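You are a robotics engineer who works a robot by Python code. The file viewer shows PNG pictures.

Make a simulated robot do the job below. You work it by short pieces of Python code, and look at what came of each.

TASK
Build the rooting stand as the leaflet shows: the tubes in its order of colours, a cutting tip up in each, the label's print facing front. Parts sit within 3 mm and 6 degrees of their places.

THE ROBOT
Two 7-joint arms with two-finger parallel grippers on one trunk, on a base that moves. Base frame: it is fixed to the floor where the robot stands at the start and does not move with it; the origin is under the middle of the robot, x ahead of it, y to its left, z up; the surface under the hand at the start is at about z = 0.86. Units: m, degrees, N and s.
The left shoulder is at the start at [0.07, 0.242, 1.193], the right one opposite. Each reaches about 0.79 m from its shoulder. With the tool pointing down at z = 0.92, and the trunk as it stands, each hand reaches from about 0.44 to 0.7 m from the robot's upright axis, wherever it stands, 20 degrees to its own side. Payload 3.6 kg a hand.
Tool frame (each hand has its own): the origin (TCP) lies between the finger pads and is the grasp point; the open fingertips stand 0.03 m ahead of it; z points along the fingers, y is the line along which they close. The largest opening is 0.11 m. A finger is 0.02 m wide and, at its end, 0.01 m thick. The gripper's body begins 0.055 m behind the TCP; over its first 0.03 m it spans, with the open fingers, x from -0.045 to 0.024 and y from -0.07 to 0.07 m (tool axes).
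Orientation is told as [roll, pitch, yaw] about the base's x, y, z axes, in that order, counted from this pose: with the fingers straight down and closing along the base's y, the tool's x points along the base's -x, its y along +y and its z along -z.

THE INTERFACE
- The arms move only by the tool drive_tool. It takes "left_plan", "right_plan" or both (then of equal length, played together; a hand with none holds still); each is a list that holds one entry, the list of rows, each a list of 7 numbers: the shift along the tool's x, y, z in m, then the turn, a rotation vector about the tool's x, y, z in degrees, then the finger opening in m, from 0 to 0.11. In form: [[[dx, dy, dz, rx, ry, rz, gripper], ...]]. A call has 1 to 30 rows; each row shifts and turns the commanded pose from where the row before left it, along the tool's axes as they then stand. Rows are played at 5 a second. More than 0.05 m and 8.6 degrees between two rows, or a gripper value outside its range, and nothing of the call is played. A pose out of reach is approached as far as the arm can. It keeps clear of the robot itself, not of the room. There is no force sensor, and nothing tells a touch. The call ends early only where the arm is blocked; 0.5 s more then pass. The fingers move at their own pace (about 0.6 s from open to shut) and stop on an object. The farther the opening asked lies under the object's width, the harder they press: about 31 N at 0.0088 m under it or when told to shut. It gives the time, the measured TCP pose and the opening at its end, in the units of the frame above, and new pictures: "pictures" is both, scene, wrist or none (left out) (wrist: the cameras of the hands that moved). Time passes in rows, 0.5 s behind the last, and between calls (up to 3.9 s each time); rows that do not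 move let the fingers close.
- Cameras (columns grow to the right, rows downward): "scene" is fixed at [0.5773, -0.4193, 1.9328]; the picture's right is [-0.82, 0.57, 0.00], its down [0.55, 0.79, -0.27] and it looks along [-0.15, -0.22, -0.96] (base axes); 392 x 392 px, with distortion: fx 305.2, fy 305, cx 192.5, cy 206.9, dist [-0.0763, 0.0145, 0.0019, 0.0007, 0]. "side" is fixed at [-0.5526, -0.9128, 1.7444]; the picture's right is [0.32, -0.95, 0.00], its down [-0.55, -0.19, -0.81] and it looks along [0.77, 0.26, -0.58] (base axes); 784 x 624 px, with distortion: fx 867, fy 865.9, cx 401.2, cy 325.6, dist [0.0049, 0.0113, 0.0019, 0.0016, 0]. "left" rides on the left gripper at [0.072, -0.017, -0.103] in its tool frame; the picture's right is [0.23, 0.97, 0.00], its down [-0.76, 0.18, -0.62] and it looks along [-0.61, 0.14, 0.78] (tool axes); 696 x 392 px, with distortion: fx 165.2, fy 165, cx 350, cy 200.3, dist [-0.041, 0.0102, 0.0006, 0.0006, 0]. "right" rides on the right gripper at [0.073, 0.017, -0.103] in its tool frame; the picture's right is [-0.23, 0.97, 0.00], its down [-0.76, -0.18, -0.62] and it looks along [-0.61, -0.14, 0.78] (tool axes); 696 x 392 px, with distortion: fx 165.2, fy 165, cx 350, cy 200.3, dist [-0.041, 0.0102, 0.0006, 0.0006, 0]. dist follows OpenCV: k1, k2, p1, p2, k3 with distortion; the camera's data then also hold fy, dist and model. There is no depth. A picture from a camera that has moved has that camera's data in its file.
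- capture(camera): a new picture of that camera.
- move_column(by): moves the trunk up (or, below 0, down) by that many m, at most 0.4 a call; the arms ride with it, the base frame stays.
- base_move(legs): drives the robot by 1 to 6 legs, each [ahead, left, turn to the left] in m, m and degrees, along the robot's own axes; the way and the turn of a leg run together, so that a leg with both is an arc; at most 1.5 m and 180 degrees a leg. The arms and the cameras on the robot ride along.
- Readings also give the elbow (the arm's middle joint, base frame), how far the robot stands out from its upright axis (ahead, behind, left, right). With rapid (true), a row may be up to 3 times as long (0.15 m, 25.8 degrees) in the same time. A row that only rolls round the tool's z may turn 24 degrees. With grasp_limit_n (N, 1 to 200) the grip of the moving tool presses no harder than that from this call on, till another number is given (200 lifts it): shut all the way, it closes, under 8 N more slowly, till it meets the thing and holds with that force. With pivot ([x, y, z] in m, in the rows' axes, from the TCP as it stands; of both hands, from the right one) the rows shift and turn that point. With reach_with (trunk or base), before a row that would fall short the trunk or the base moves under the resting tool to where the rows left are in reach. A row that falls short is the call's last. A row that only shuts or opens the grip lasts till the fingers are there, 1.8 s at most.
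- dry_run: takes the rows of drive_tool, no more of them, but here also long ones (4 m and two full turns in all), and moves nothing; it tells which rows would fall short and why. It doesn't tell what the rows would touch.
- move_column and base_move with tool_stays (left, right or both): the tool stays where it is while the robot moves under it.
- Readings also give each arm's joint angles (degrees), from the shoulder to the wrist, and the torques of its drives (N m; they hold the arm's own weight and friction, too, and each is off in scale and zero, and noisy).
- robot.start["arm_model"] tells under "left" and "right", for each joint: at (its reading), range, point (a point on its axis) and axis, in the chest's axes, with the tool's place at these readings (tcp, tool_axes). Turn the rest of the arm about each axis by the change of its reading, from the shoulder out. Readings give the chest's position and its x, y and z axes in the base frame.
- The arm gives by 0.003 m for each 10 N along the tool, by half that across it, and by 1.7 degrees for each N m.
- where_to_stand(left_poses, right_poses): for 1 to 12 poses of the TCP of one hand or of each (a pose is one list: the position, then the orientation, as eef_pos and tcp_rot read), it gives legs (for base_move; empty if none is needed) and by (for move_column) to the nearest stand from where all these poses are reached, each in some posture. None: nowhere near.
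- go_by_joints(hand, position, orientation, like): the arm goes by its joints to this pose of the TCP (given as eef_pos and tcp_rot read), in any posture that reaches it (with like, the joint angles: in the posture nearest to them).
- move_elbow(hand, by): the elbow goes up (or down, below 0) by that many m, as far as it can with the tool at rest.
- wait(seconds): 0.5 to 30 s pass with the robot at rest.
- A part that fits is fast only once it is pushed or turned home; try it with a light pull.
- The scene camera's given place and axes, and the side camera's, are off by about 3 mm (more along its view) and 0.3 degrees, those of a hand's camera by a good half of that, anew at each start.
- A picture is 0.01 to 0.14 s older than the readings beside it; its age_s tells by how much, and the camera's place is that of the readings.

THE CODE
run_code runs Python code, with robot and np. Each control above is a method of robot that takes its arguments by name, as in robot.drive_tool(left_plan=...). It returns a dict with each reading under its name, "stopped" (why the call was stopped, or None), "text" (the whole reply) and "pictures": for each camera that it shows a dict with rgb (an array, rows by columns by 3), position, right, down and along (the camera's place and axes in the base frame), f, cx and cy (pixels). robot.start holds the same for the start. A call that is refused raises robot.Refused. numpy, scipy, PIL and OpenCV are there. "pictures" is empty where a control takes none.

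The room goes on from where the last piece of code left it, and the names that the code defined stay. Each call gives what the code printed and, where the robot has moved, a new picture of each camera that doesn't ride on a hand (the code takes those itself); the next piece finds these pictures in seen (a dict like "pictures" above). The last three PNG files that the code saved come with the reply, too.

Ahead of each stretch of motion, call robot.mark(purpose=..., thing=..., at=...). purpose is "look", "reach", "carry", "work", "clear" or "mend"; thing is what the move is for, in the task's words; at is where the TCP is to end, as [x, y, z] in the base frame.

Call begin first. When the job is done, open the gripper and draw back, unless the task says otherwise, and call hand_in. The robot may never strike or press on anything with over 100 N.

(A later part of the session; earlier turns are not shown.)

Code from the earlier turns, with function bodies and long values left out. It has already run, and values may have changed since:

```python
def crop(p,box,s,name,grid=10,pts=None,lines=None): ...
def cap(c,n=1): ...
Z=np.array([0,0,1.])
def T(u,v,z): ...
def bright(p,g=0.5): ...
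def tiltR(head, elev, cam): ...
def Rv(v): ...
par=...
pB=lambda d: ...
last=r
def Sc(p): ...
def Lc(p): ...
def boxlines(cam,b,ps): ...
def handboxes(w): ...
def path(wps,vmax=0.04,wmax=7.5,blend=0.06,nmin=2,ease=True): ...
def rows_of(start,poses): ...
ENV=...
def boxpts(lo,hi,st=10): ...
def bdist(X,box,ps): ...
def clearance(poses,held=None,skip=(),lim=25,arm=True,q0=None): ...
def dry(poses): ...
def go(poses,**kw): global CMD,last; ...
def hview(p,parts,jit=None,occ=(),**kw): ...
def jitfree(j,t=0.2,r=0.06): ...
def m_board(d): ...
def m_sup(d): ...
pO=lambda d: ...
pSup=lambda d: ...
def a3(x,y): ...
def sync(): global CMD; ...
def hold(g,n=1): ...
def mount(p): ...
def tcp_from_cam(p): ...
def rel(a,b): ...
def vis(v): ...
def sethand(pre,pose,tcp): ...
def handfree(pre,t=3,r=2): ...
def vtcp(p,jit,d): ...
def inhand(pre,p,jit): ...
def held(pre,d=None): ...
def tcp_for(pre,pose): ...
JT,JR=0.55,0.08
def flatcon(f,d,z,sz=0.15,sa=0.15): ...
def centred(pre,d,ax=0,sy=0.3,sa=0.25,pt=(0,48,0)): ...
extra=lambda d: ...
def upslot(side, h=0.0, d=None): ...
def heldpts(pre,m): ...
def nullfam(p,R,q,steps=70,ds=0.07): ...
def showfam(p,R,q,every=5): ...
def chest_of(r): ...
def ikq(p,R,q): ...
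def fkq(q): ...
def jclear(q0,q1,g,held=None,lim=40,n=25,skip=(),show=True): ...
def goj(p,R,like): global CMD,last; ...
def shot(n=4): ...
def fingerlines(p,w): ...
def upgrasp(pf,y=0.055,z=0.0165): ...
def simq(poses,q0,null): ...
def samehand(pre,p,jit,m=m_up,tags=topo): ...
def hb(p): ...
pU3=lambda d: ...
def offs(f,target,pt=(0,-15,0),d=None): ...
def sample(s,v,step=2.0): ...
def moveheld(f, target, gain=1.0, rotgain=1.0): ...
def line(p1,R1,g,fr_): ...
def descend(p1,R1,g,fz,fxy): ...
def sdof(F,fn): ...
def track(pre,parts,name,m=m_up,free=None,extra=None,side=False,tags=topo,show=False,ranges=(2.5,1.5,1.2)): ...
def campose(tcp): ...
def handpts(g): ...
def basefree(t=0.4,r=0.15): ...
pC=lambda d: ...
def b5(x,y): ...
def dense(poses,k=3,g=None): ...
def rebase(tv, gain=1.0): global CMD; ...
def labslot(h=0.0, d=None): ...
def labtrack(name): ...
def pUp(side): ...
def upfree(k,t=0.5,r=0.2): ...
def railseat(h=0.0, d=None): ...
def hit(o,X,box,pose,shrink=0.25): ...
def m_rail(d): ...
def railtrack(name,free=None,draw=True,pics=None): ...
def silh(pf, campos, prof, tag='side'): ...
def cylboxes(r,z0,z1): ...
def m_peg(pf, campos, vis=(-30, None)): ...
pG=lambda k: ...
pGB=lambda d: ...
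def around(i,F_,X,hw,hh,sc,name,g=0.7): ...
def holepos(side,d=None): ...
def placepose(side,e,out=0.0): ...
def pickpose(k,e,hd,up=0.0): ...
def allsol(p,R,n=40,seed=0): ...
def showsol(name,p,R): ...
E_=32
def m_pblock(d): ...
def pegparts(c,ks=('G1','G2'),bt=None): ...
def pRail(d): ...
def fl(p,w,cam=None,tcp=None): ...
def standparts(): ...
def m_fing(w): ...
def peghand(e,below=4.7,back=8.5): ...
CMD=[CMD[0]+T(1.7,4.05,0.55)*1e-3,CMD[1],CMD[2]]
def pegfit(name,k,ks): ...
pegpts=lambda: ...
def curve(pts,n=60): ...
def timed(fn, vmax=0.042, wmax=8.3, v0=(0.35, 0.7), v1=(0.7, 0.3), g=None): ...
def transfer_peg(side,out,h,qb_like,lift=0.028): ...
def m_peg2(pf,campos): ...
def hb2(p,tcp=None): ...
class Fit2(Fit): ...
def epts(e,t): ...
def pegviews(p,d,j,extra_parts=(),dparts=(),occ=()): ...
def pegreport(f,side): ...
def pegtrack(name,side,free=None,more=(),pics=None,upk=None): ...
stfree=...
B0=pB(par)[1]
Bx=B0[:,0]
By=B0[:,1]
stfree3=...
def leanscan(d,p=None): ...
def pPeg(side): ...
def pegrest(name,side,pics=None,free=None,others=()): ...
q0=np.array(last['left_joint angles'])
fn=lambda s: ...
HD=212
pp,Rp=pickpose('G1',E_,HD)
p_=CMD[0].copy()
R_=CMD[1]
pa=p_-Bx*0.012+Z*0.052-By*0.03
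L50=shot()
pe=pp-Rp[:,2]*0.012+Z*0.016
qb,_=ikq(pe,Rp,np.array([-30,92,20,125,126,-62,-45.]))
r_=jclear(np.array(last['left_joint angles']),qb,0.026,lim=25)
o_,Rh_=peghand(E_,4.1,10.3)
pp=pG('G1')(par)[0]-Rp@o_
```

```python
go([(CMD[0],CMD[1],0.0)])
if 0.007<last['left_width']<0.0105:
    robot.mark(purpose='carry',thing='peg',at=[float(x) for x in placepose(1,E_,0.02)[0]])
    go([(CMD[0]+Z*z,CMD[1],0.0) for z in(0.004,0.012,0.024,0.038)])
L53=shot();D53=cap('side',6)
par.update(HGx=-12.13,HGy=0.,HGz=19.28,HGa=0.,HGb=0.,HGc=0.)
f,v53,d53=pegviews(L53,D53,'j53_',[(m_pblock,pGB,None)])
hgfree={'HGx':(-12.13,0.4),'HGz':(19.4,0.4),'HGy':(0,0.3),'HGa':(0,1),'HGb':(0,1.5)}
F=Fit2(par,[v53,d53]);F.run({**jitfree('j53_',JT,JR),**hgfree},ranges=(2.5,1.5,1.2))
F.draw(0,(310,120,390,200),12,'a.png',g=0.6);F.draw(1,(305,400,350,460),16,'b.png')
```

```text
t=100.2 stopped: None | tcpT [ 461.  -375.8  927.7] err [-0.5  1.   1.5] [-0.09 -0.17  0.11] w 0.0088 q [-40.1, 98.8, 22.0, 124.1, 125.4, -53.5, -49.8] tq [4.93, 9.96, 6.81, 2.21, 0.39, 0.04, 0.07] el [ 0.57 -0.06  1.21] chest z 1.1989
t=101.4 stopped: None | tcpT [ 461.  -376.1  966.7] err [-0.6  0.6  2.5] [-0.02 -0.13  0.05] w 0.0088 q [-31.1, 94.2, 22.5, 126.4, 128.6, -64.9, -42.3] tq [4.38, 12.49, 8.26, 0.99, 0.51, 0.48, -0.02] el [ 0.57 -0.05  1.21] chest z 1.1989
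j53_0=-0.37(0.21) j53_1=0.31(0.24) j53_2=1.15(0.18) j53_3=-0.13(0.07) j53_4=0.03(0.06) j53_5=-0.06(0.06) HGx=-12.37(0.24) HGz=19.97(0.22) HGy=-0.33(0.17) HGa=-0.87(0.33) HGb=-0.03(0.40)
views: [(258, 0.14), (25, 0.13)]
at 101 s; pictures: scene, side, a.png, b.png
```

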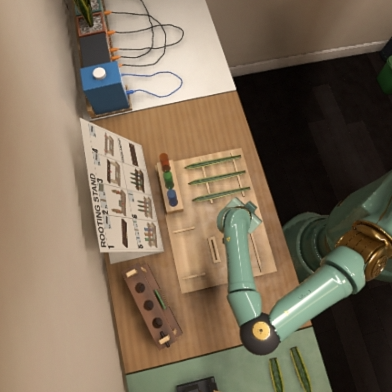

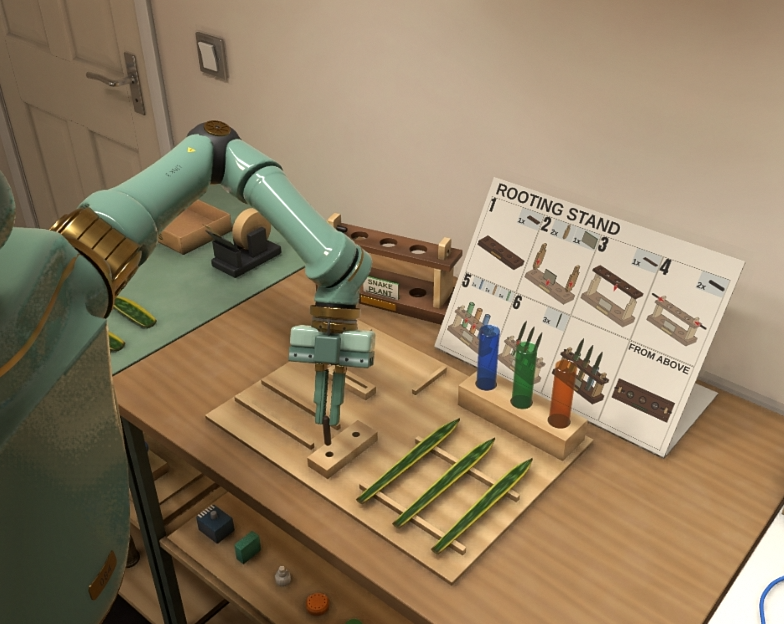

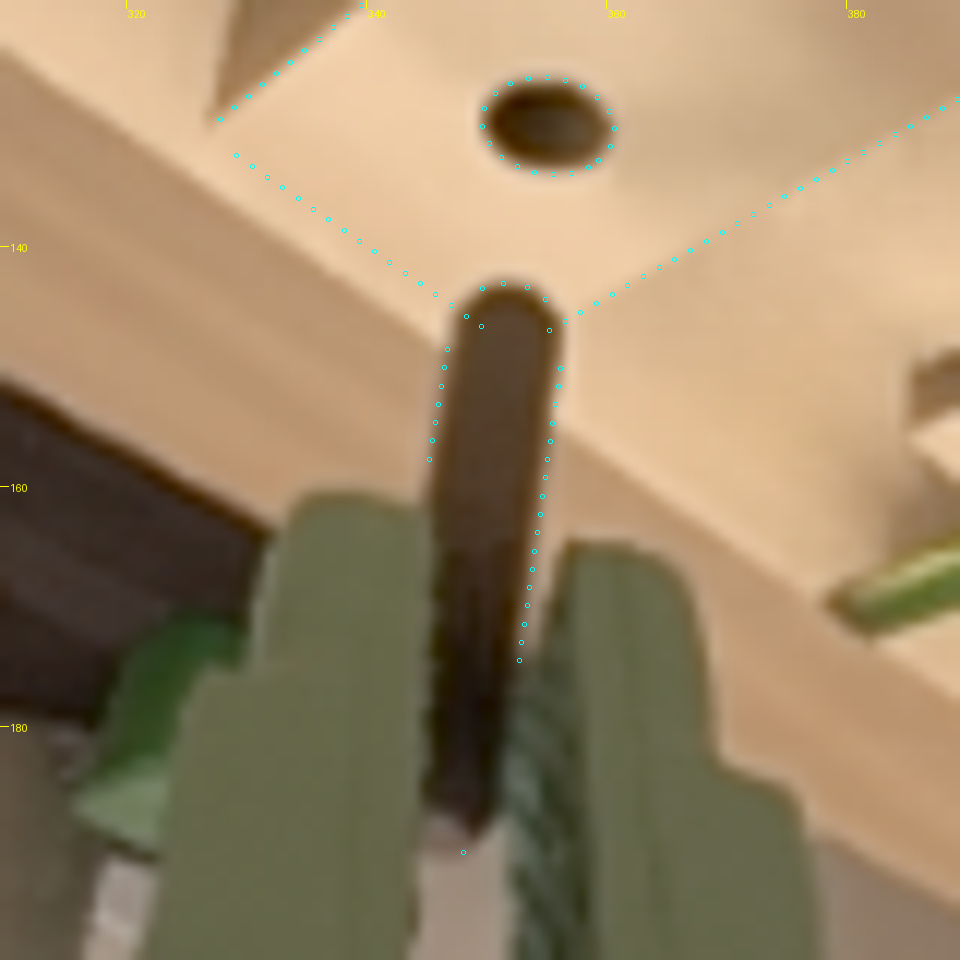

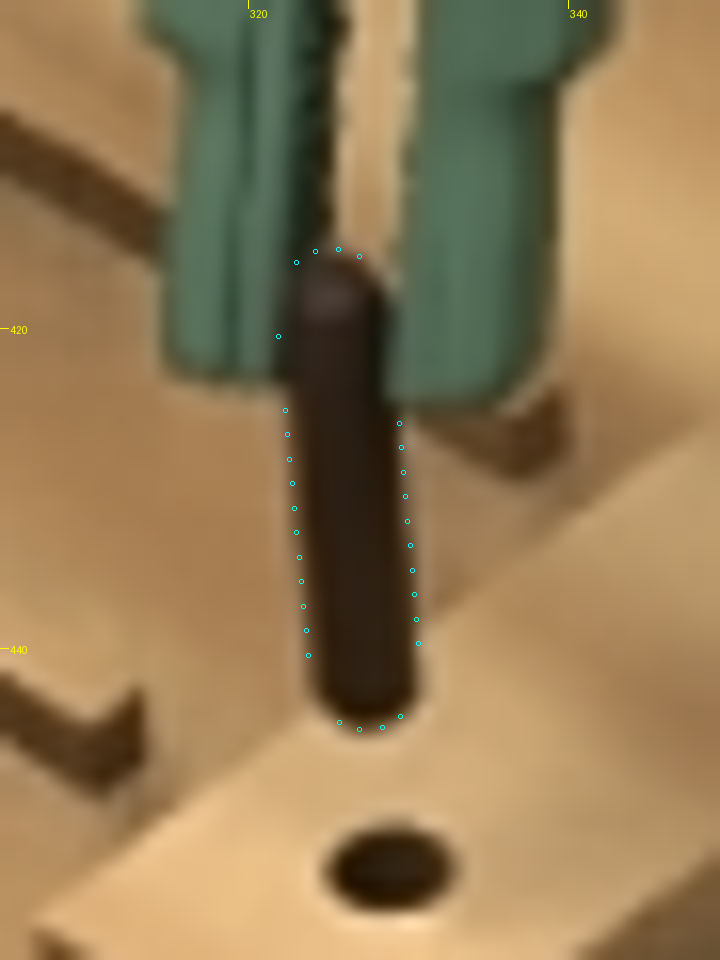

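```python
q0=np.array(last['left_joint angles'])
def placepose(side,e,out=0.0):
    R=tiltR(Bx,e,'up');o=held('HG')[0];return holepos(side)-Bx*(0.025+out)-R@o,R
p0,pe,qa,qb=transfer_peg(1,0.046,0.011,[-10,66,45,60,130,-82,137],lift=0);print(qb.round())
cv=curve([p0,p0+Z*0.07,T(0.60,-0.27,1.06),T(0.75,-0.17,1.075),pe+Z*0.055-Bx*0.01,pe])
Ra,Rb=CMD[1],placepose(1,E_)[1]
fn=lambda s:(cv(s),fkq(qa+(qb-qa)*s)[1] if 0<s<1 else (Ra if s<=0 else Rb))
ps=timed(fn,wmax=8.55,v0=(0.7,),v1=(0.8,0.45));print(len(ps))
clearance(dense(ps),held=pegpts(),lim=45,skip=('pegs',));print([simq(ps,q0,nl) for nl in(0,0.03,0.06)]);r=dry(ps[:30])
jclear(qa,ikq(pe+Z*0.03,Rb,qb)[0],0.009,held=pegpts(),skip=('pegs',))
```

```text
[-15.  63.  53.  62. 132. -86. 140.]
30
rows 90 near: {('held', 'tray'): (42.5, 0), ('held', 'pblock'): (23.0, 0), ('held', 'upRt'): (14.5, 89), ('held', 'rail'): (12.1, 89), ('fing', 'rail'): (13.8, 89), ('body', 'upLt'): (31.9, 89), ('held', 'upR'): (27.8, 89), ('body', 'rail'): (29.2, 89), ('body', 'pegL'): (36.2, 89), ('fing', 'upRt'): (44.3, 89)}
 min margin 14, max err 0.0000, end q [ -8.  60.  54.  62. 126. -92. 143.]
[(array([-53.,  73.,  58.,  62., 159., -67., 122.]), 5, np.float64(0.0002), array([0.52, 0.04, 1.15])), (array([-22.,  65.,  53.,  62., 136., -82., 137.]), 14, np.float64(0.0), array([0.51, 0.02, 1.09])), (array([-14.,  63.,  53.,  62., 131., -87., 140.]), 14, np.float64(0.0), array([0.51, 0.01, 1.08]))]
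dry: every row is in reach
near {('held', 'tray'): (37.3, 0), ('held', 'pblock'): (17.8, 0), ('held', 'leaf'): (36.7, 20), ('fing', 'upRt'): (36.7, 21), ('held', 'upRt'): (18.9, 23)}
[[ 0.462 -0.377  0.964]
 [ 0.544 -0.397  0.99 ]
 [ 0.626 -0.393  1.02 ]
 [ 0.701 -0.365  1.047]
 [ 0.765 -0.316  1.062]
 [ 0.812 -0.253  1.061]
 [ 0.841 -0.183  1.042]]
at 101 s; pictures: scene, side
```

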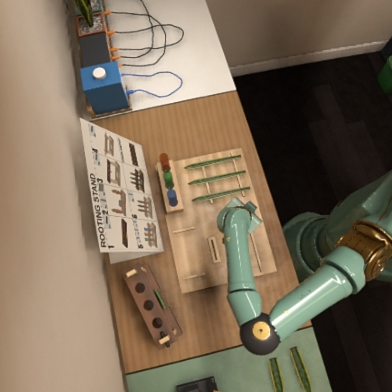

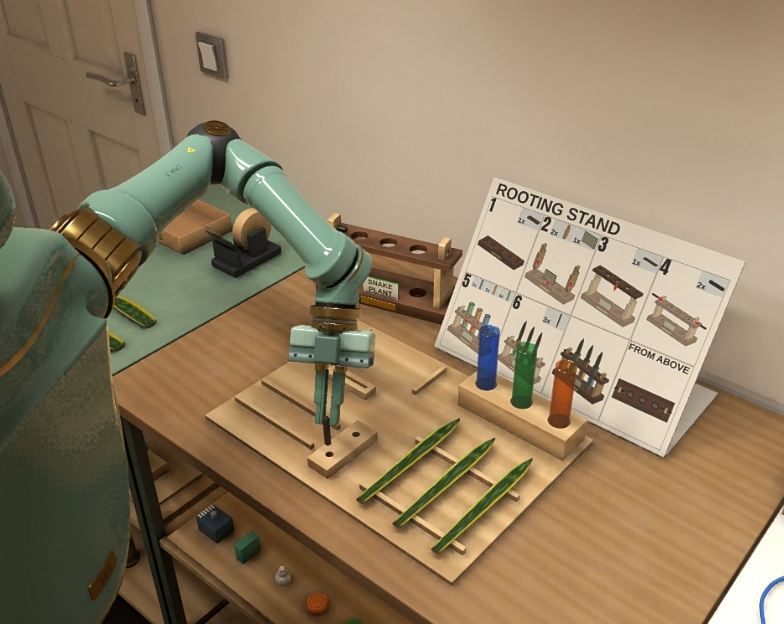

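```python
go(ps)
par.update(ULb=0.2,URb=0.2)
def standparts2(c): return standparts()+[(m_peg2(pPeg(-1),c['position']),pPeg(-1),None)]
par.update(PLy=0,PLz=-0.3,PLc=0,PLp=0)
F,f,L54,D54=pegtrack('j54',1,{**stfree,**hgfree,**jitfree('j53_',JT,JR)},more=[v53,d53])
```

```text
t=107.9 stopped: None | tcpT [ 841.1 -183.  1013.1] err [0.2 0.1 0.9] [ 0.23  0.29 -0.19] w 0.0088 q [-39.0, 69.8, 56.2, 62.8, 147.9, -73.5, 130.0] tq [1.08, 18.64, 9.1, 2.61, 0.67, 0.55, 0.05] el [0.51 0.03 1.12] chest z 1.1955
TRx=0.02(0.13) TRy=-0.21(0.16) TRz=0.30(0.10) ULx=0.36(0.18) ULy=-0.17(0.25) URx=-0.08(0.14) URy=-0.08(0.23) TRc=-0.04(0.09) ULa=0.20(0.16) ULb=0.16(0.12) URa=0.34(0.14) URb=0.23(0.09) ULc=0.29(0.17) URc=0.47(0.14) HGx=-12.45(0.19) HGz=19.88(0.19) HGy=-0.37(0.16) HGa=-0.73(0.30) HGb=0.13(0.33) [(196, 0.22), (595, 0.16), (258, 0.14), (23, 0.12)]
tip [-21.89  -2.21  11.69] held end [-71.48  -1.48  11.9 ] mid x -46.69 yaw -0.85 pitch -0.24 hole axis [ 0.47 -0.23]
seen-cmd [-0.25 -1.4   0.98]
finger corner over rail 14.56, gap to tenon 44.94
at 108 s; pictures: scene, side, a.png, b.png, c.png
```

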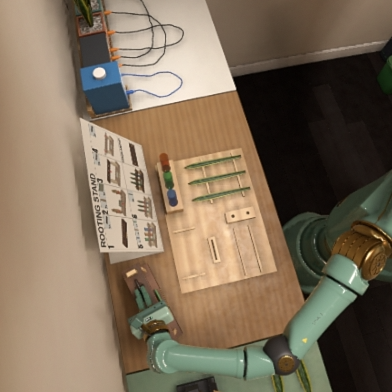

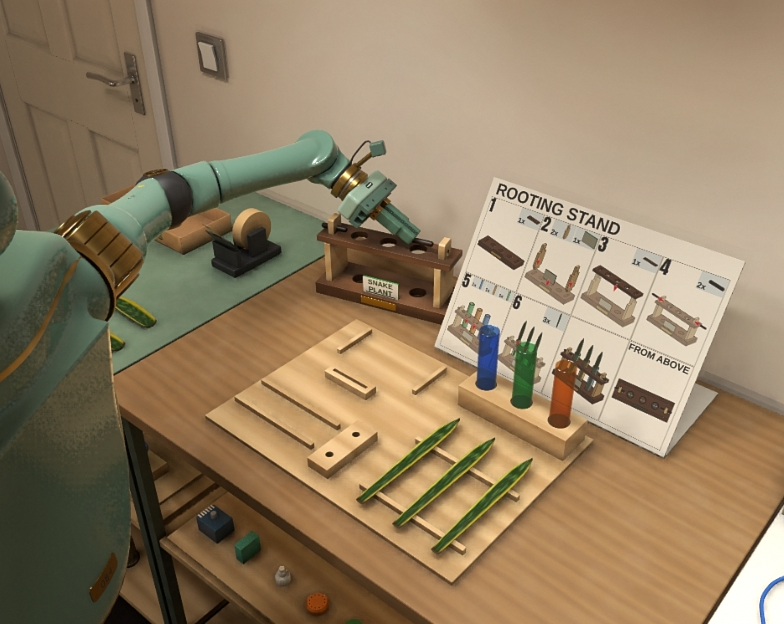

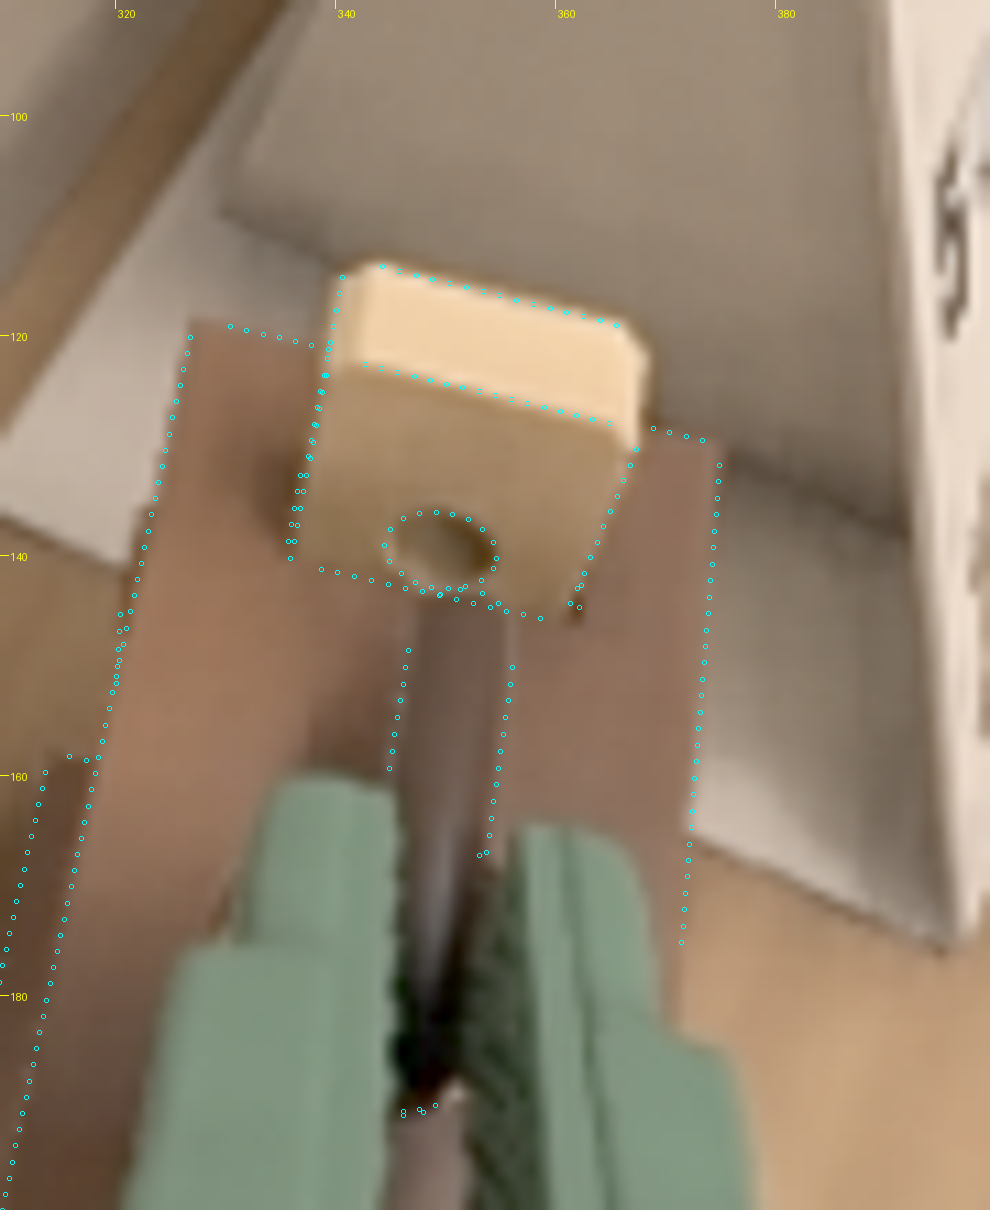

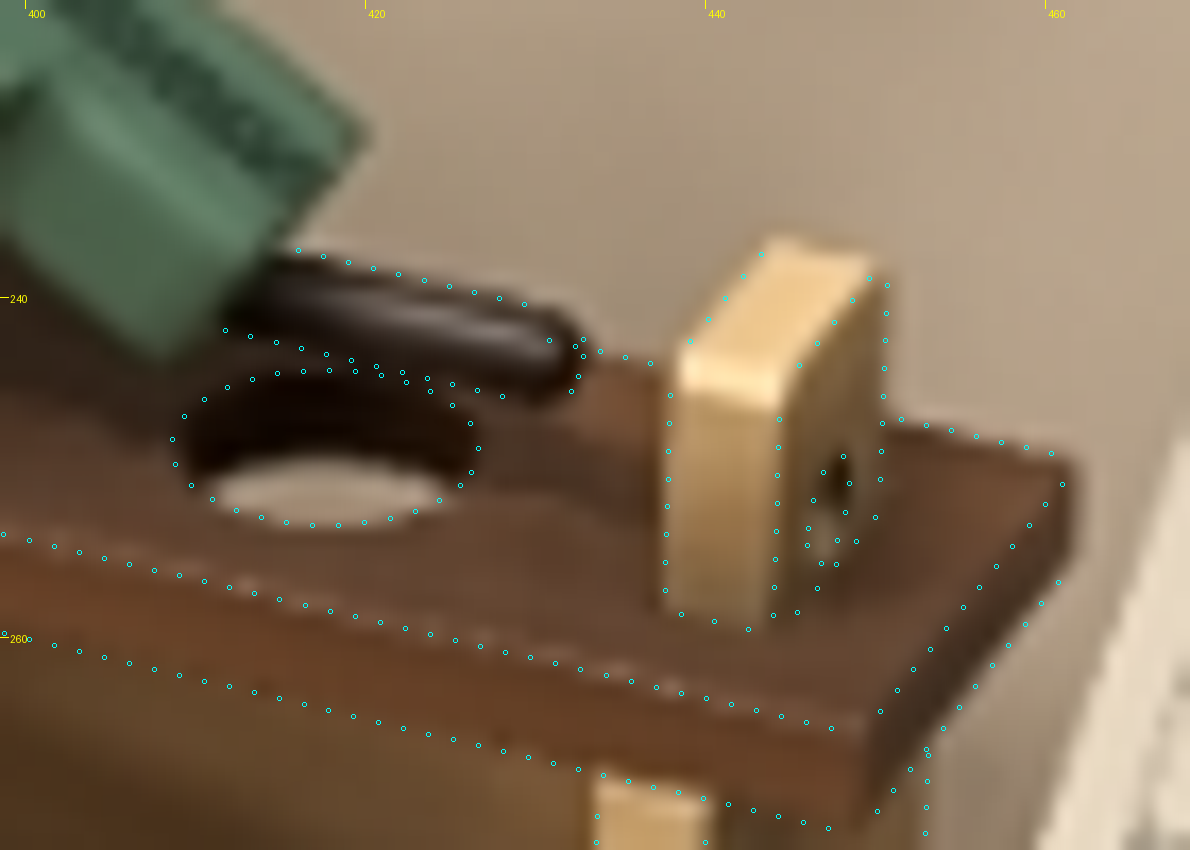

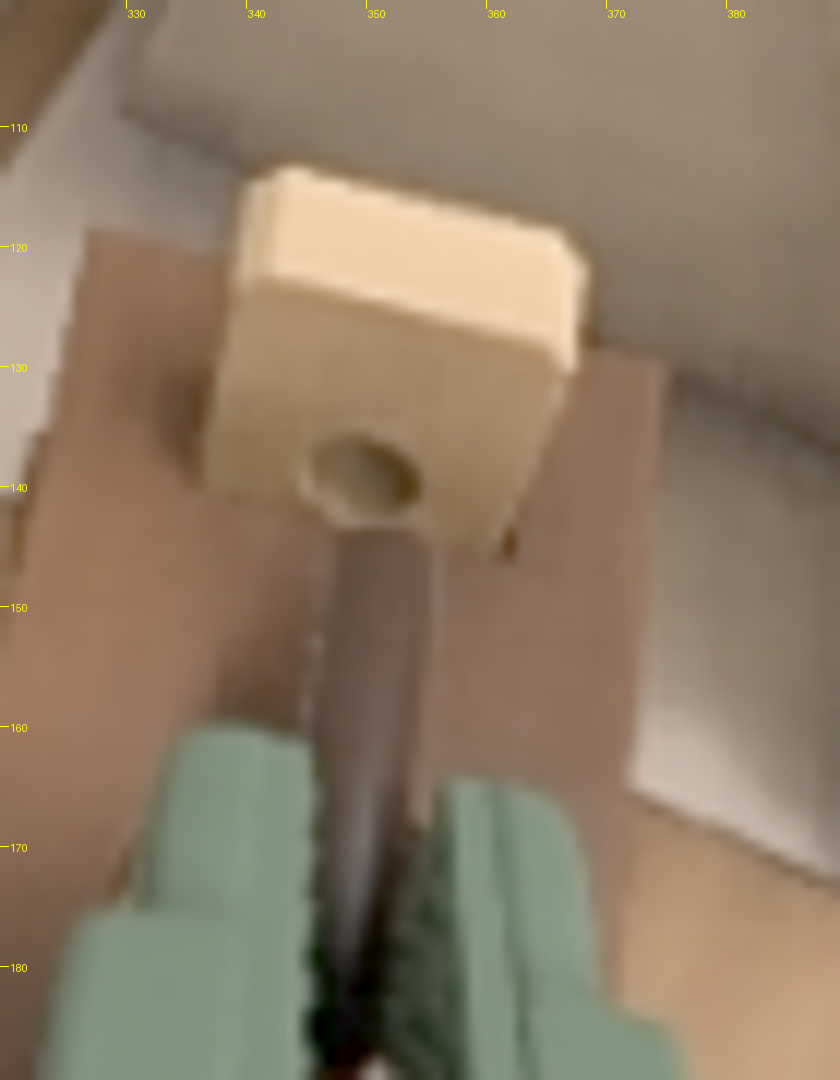

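```python
def pegmove(f,dxyz,yaw=0,pitch=0):
    p,R=f(par);tip=p-R[:,2]*par['gL']*1e-3;B=pB(par)[1];dR=Rv(Z*np.radians(yaw))@Rv(-B[:,1]*np.radians(pitch))
    tvp=p-R@held('HG')[1].T@held('HG')[0]
    return CMD[0]+B@np.array(dxyz)*1e-3+(dR@(tvp-tip)-(tvp-tip)),dR@CMD[1]
p1,R1=pegmove(f,(12.5,1.8,-10.0),yaw=1.0)
go(descend(p1,R1,0.0,[0.55,0.9,1,1],[0.3,0.65,0.9,1.0]))
F,f,L55,D55=pegtrack('j55',1)
```

```text
t=108.9 stopped: None | tcpT [ 845.4 -194.4 1003.3] err [0.3 0.5 1.1] [ 0.34  0.27 -0.  ] w 0.0088 q [-31.9, 69.0, 51.5, 63.2, 143.3, -72.0, 131.9] tq [1.63, 19.76, 8.85, 2.4, 0.75, 0.58, 0.03] el [0.52 0.02 1.11] chest z 1.1924
 [(189, 0.21), (565, 0.18)]
tip [-8.7  -0.36  0.76] held end [-58.3   -0.67   0.94] mid x -33.50 yaw 0.35 pitch -0.20 hole axis [ 0.47 -0.23]
seen-cmd [ 0.43 -1.55  0.01]
finger corner over rail 3.61, gap to tenon 31.77
at 109 s; pictures: scene, side, a.png, b.png, c.png
```

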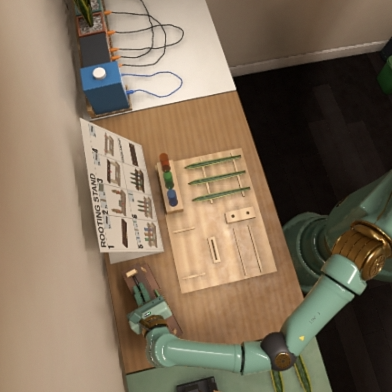

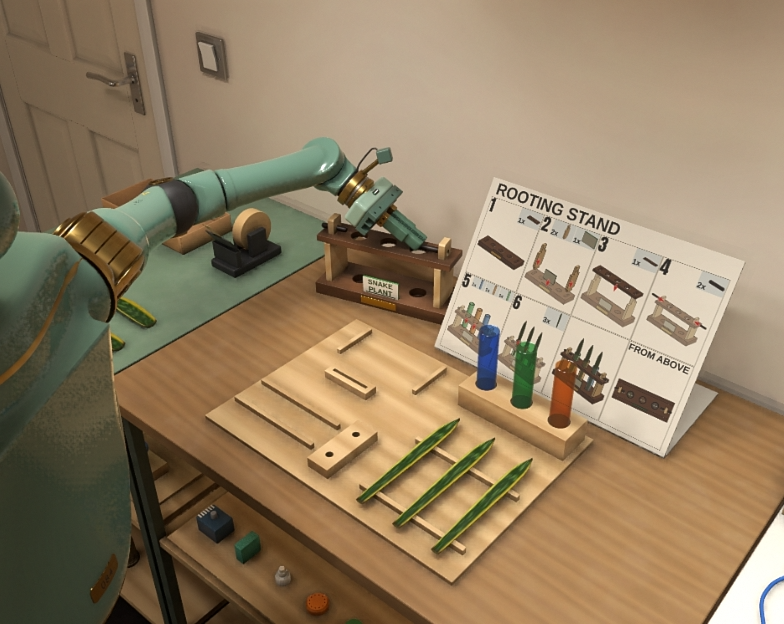

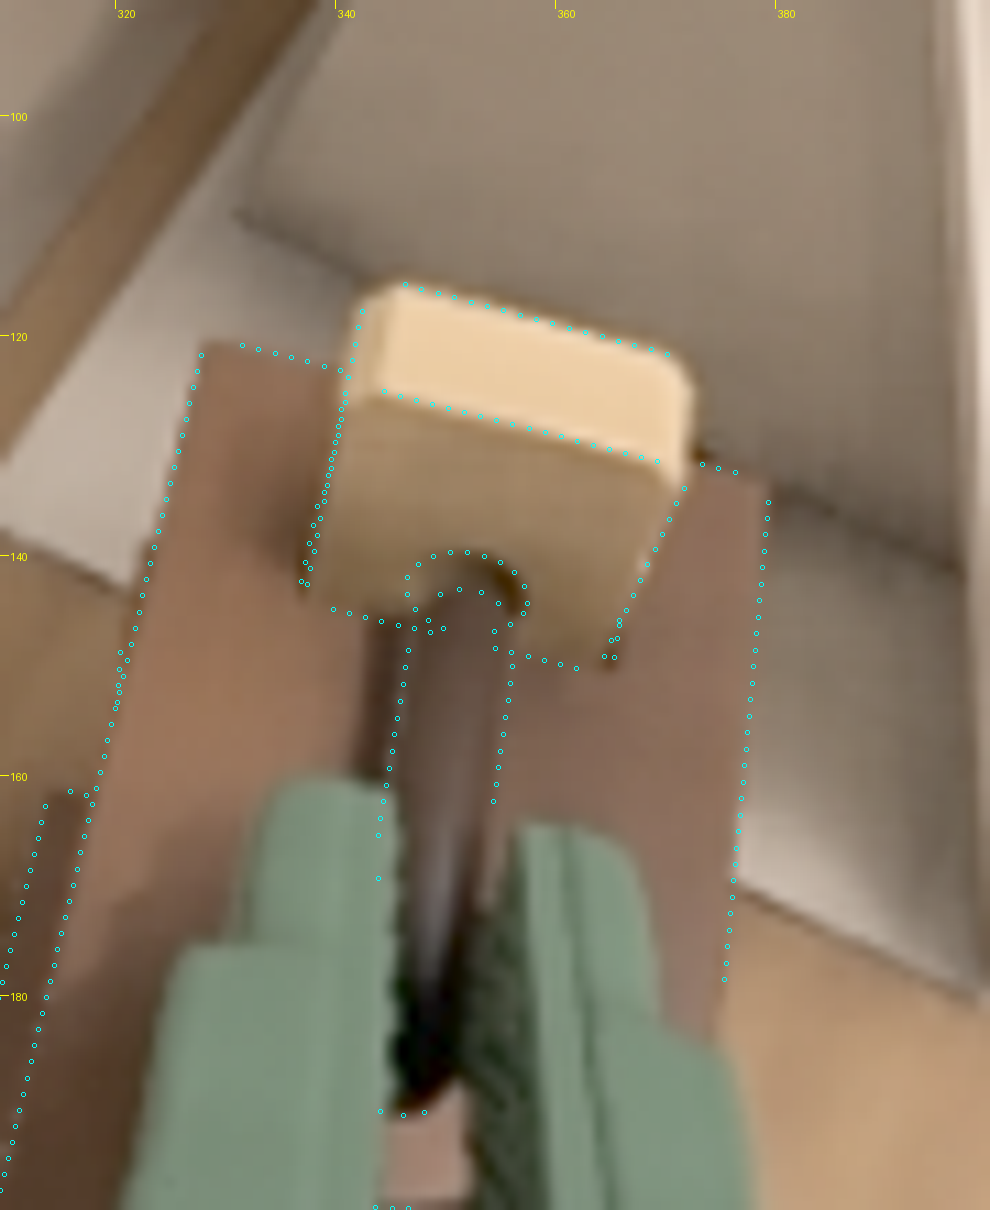

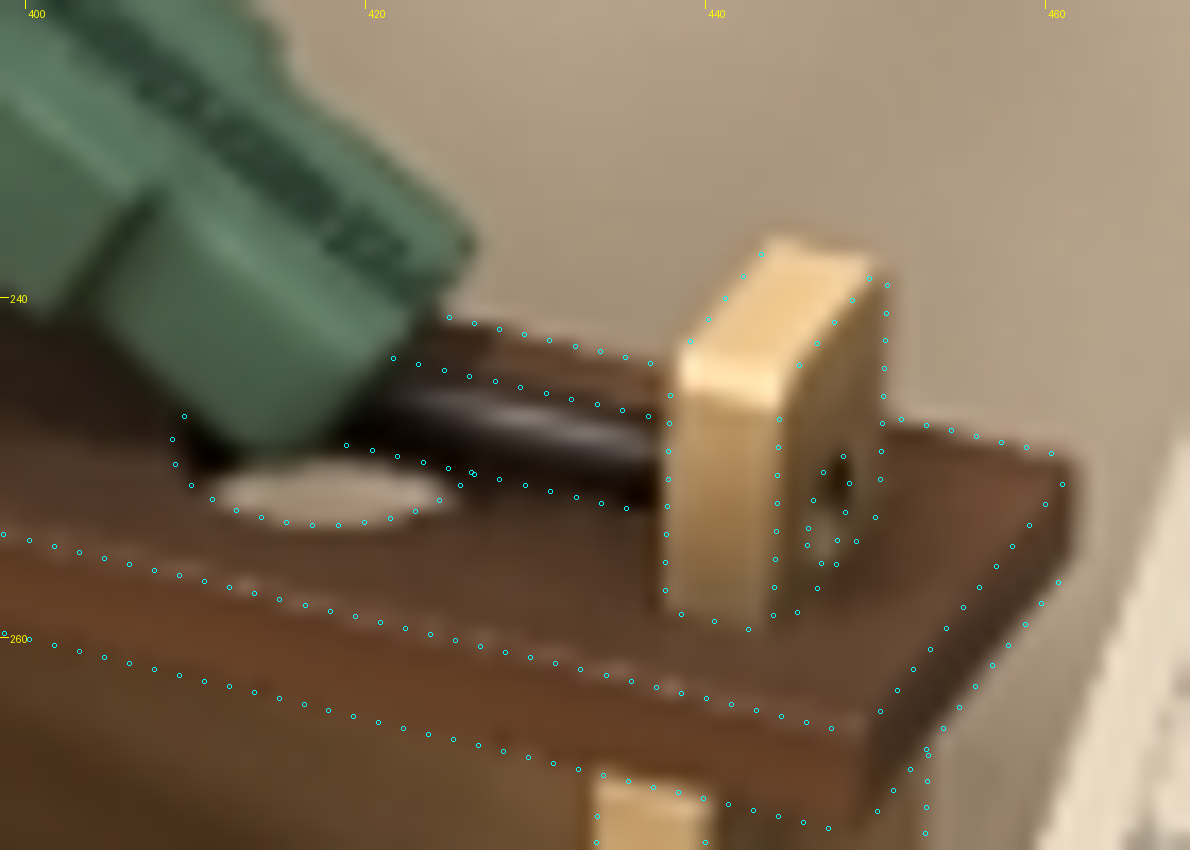

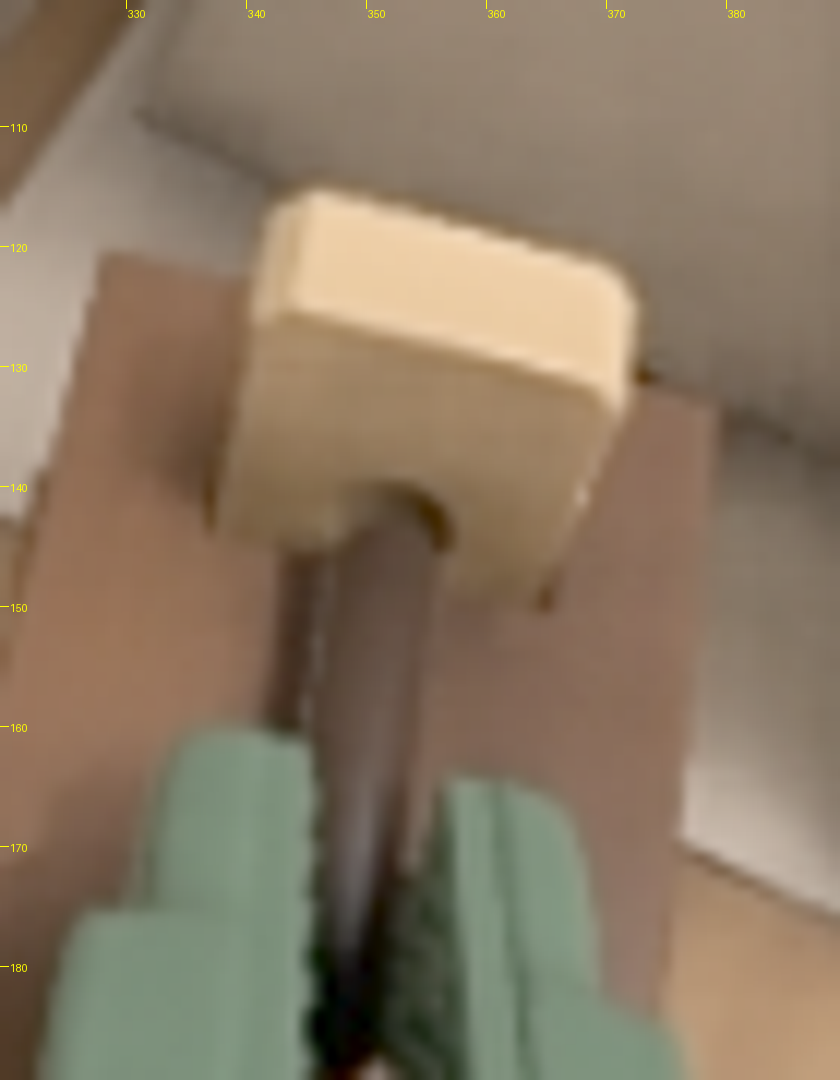

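```python
robot.mark(purpose='work',thing='peg',at=[float(x) for x in CMD[0]+Bx*0.013])
p1=CMD[0]+B0@np.array([13.0,0.35,0.3])*1e-3
go(descend(p1,CMD[1],0.0,[0.6,1,1,1],[0.2,0.52,0.84,1.0]),grasp_limit_n=3)
L56=shot();D56=cap('side',8)
leanscan(D56,L56)
F,f,L56,D56=pegtrack('j56',1,{**stfree3,'HGb':(None,1.0)},pics=(L56,D56))
```

```text
t=109.9 stopped: None | tcpT [ 850.  -207.7 1001.2] err [ 1.1 -0.4 -1.3] [ 0.08 -0.25  0.08] w 0.0096 q [-29.5, 70.5, 47.5, 62.4, 143.8, -69.6, 130.5] tq [1.98, 20.78, 9.0, 2.59, 0.6, 0.75, 0.05] el [0.52 0.02 1.11] chest z 1.1924
lean 1.0
TRx=-0.14(0.21) TRy=-0.11(0.35) ULb=0.26(0.22) URb=0.37(0.10) TRz=0.26(0.13) ULx=0.11(0.33) ULy=-0.04(0.49) ULz=0.19(0.42) URx=0.06(0.20) ULa=0.21(0.35) URa=-0.18(0.14) Bu=834.43(0.11) Bv=-157.03(0.14) TRc=-0.20(0.18) Bh=15.89(0.07) HGb=0.17(0.56) [(157, 0.2), (568, 0.17)]
tip [ 4.03  0.44 -0.48] held end [-45.57   0.16  -0.52] mid x -20.77 yaw 0.33 pitch 0.05 hole axis [ 0.47 -0.37]
seen-cmd [ 0.64 -0.38 -1.68]
finger corner over rail 2.34, gap to tenon 19.08
at 110 s; pictures: scene, side, a.png, b.png, c.png
```

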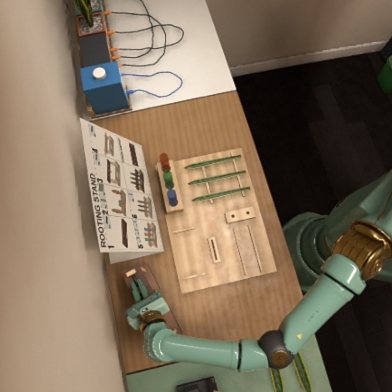

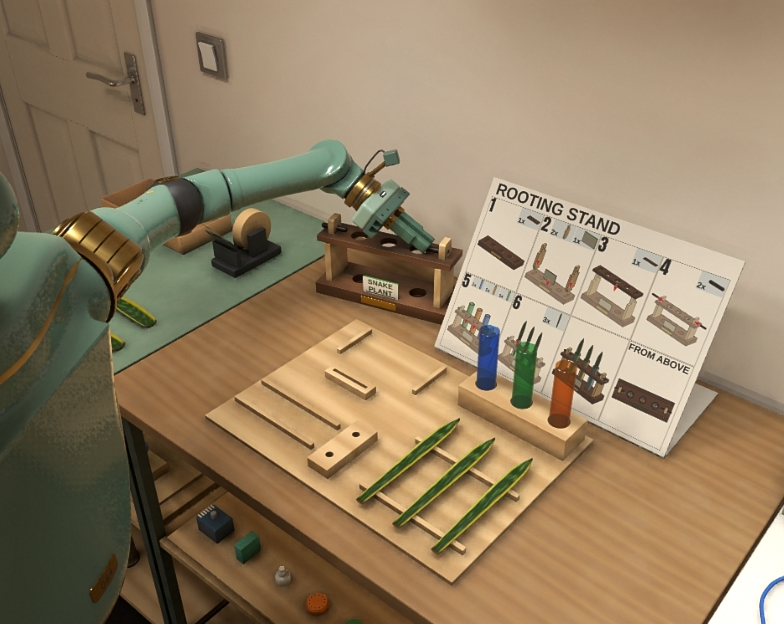

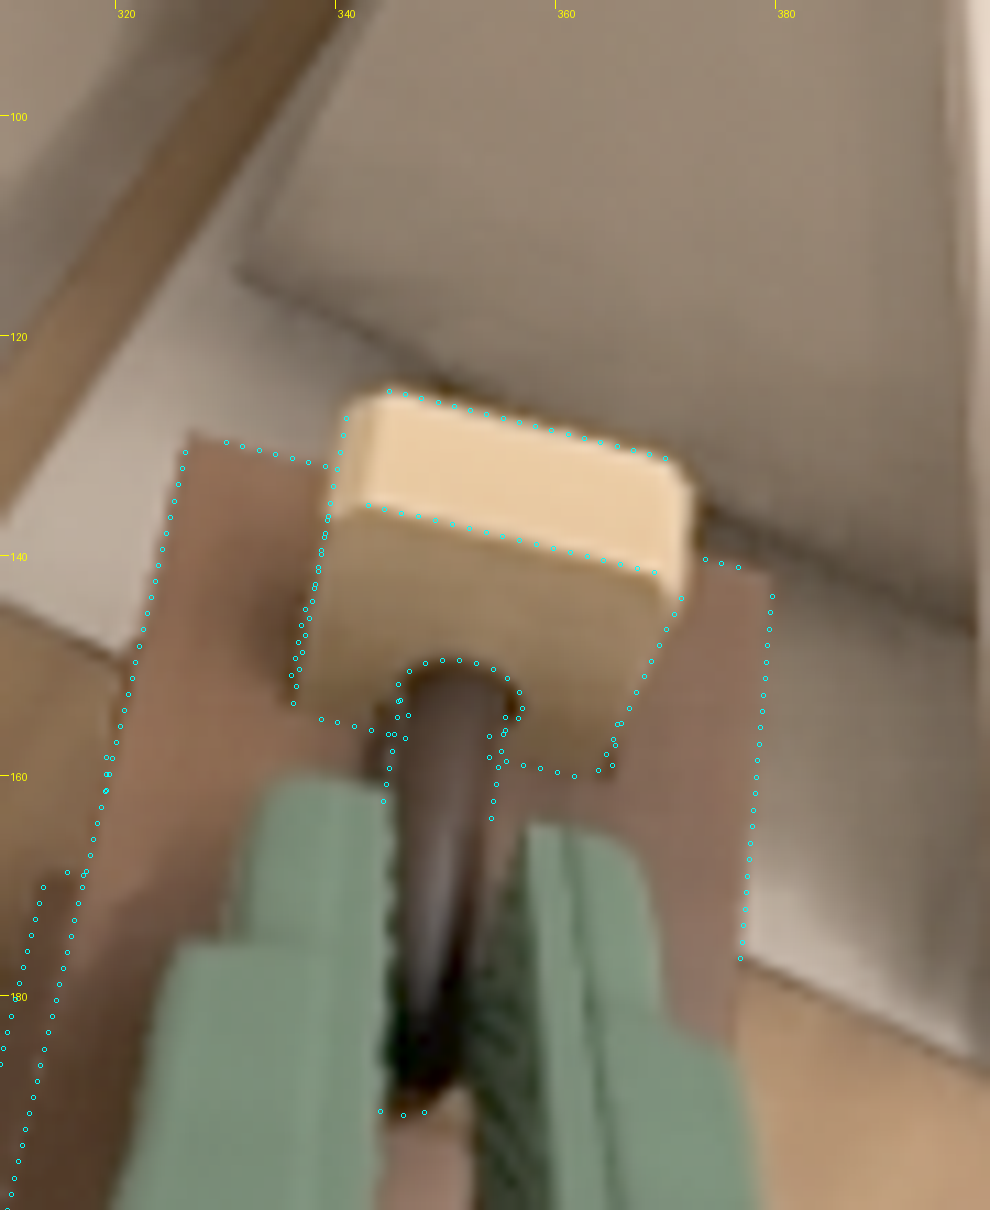

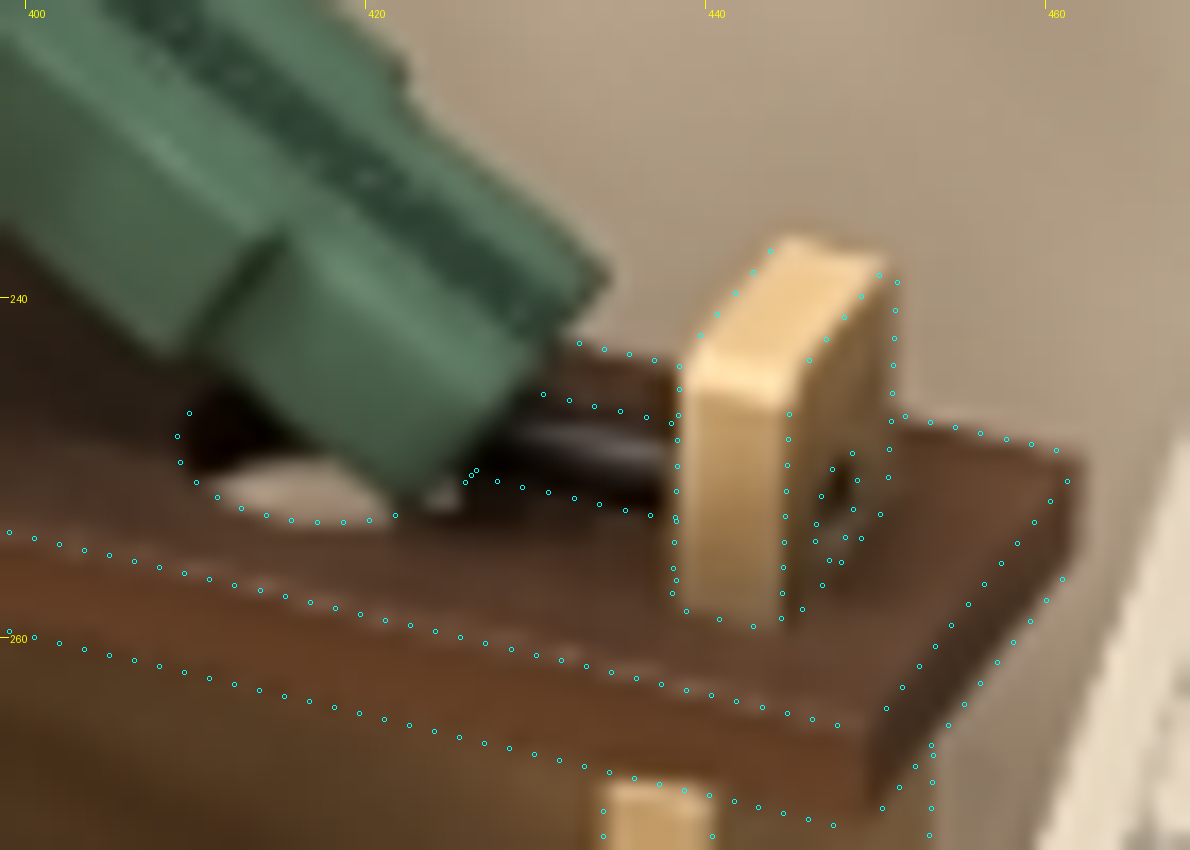

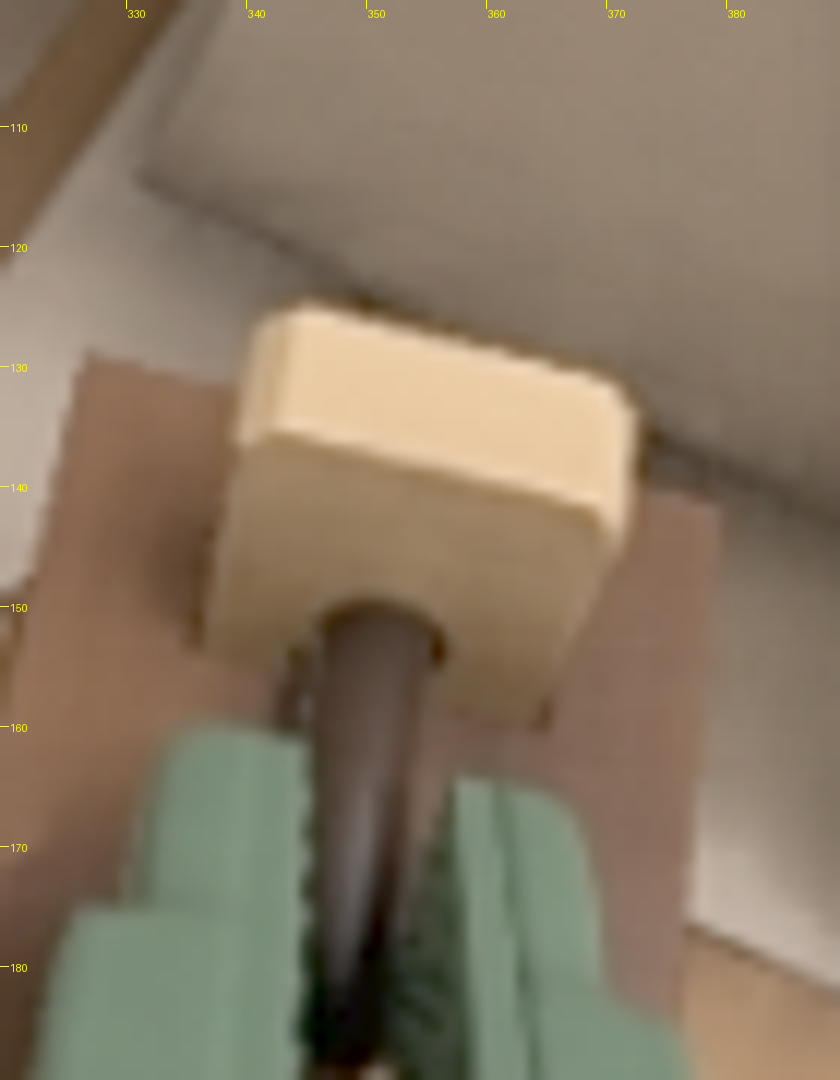

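```python
p_=CMD[0].copy();p1=p_+B0@np.array([-18.5,-0.3,1.8])*1e-3
go([(p_,CMD[1],0.018)]+[(p_+(p1-p_)*np.array([s,s,min(1,2*s)]),CMD[1],0.018) for s in(0.1,0.5,0.85,1.0)],grasp_limit_n=200)
L57=shot();D57=cap('side',8)
leanscan(D57,L57);par.update(PRx=-20.7)
F,_,_=pegrest('j57',1,(L57,D57),others=(-1,))
```

```text
t=111.6 stopped: None | tcpT [ 843.3 -189.4 1005. ] err [-0.3  0.2  0.7] [ 0.08 -0.25  0.18] w 0.0183 q [-32.2, 68.0, 53.1, 63.5, 142.7, -73.0, 131.9] tq [1.86, 21.06, 8.44, 2.43, 0.81, 0.58, 0.01] el [0.51 0.03 1.11] chest z 1.1924
lean 0.0
TRx=-0.04(0.23) TRy=-0.13(0.35) ULb=0.02(0.24) URb=0.04(0.10) TRz=0.12(0.13) ULx=-0.00(0.33) ULy=-0.01(0.49) ULz=0.19(0.39) URx=0.20(0.21) ULa=0.13(0.37) URa=-0.35(0.15) Bu=834.41(0.12) Bv=-157.04(0.15) TRc=-0.20(0.19) Bh=15.88(0.07) PRx=-20.42(0.24) PRy=0.55(0.25) PRz=-0.16(0.42) PRc=0.55(0.54) PRp=1.31(0.90) [(171, 0.18), (595, 0.17)]
tip [ 4.38  0.59 -0.06] held end [-45.21   0.12  -1.2 ] mid x -20.42 yaw 0.55 pitch 1.31 hole axis [ 0.47 -0.04]
seen-cmd [-0.97 -0.49 -0.46]
finger corner over rail 5.50, gap to tenon 38.78 peg rim in tool [-2.04 -0.64 37.04] way to touch 7.95
at 112 s; pictures: scene, side, a.png, b.png
```

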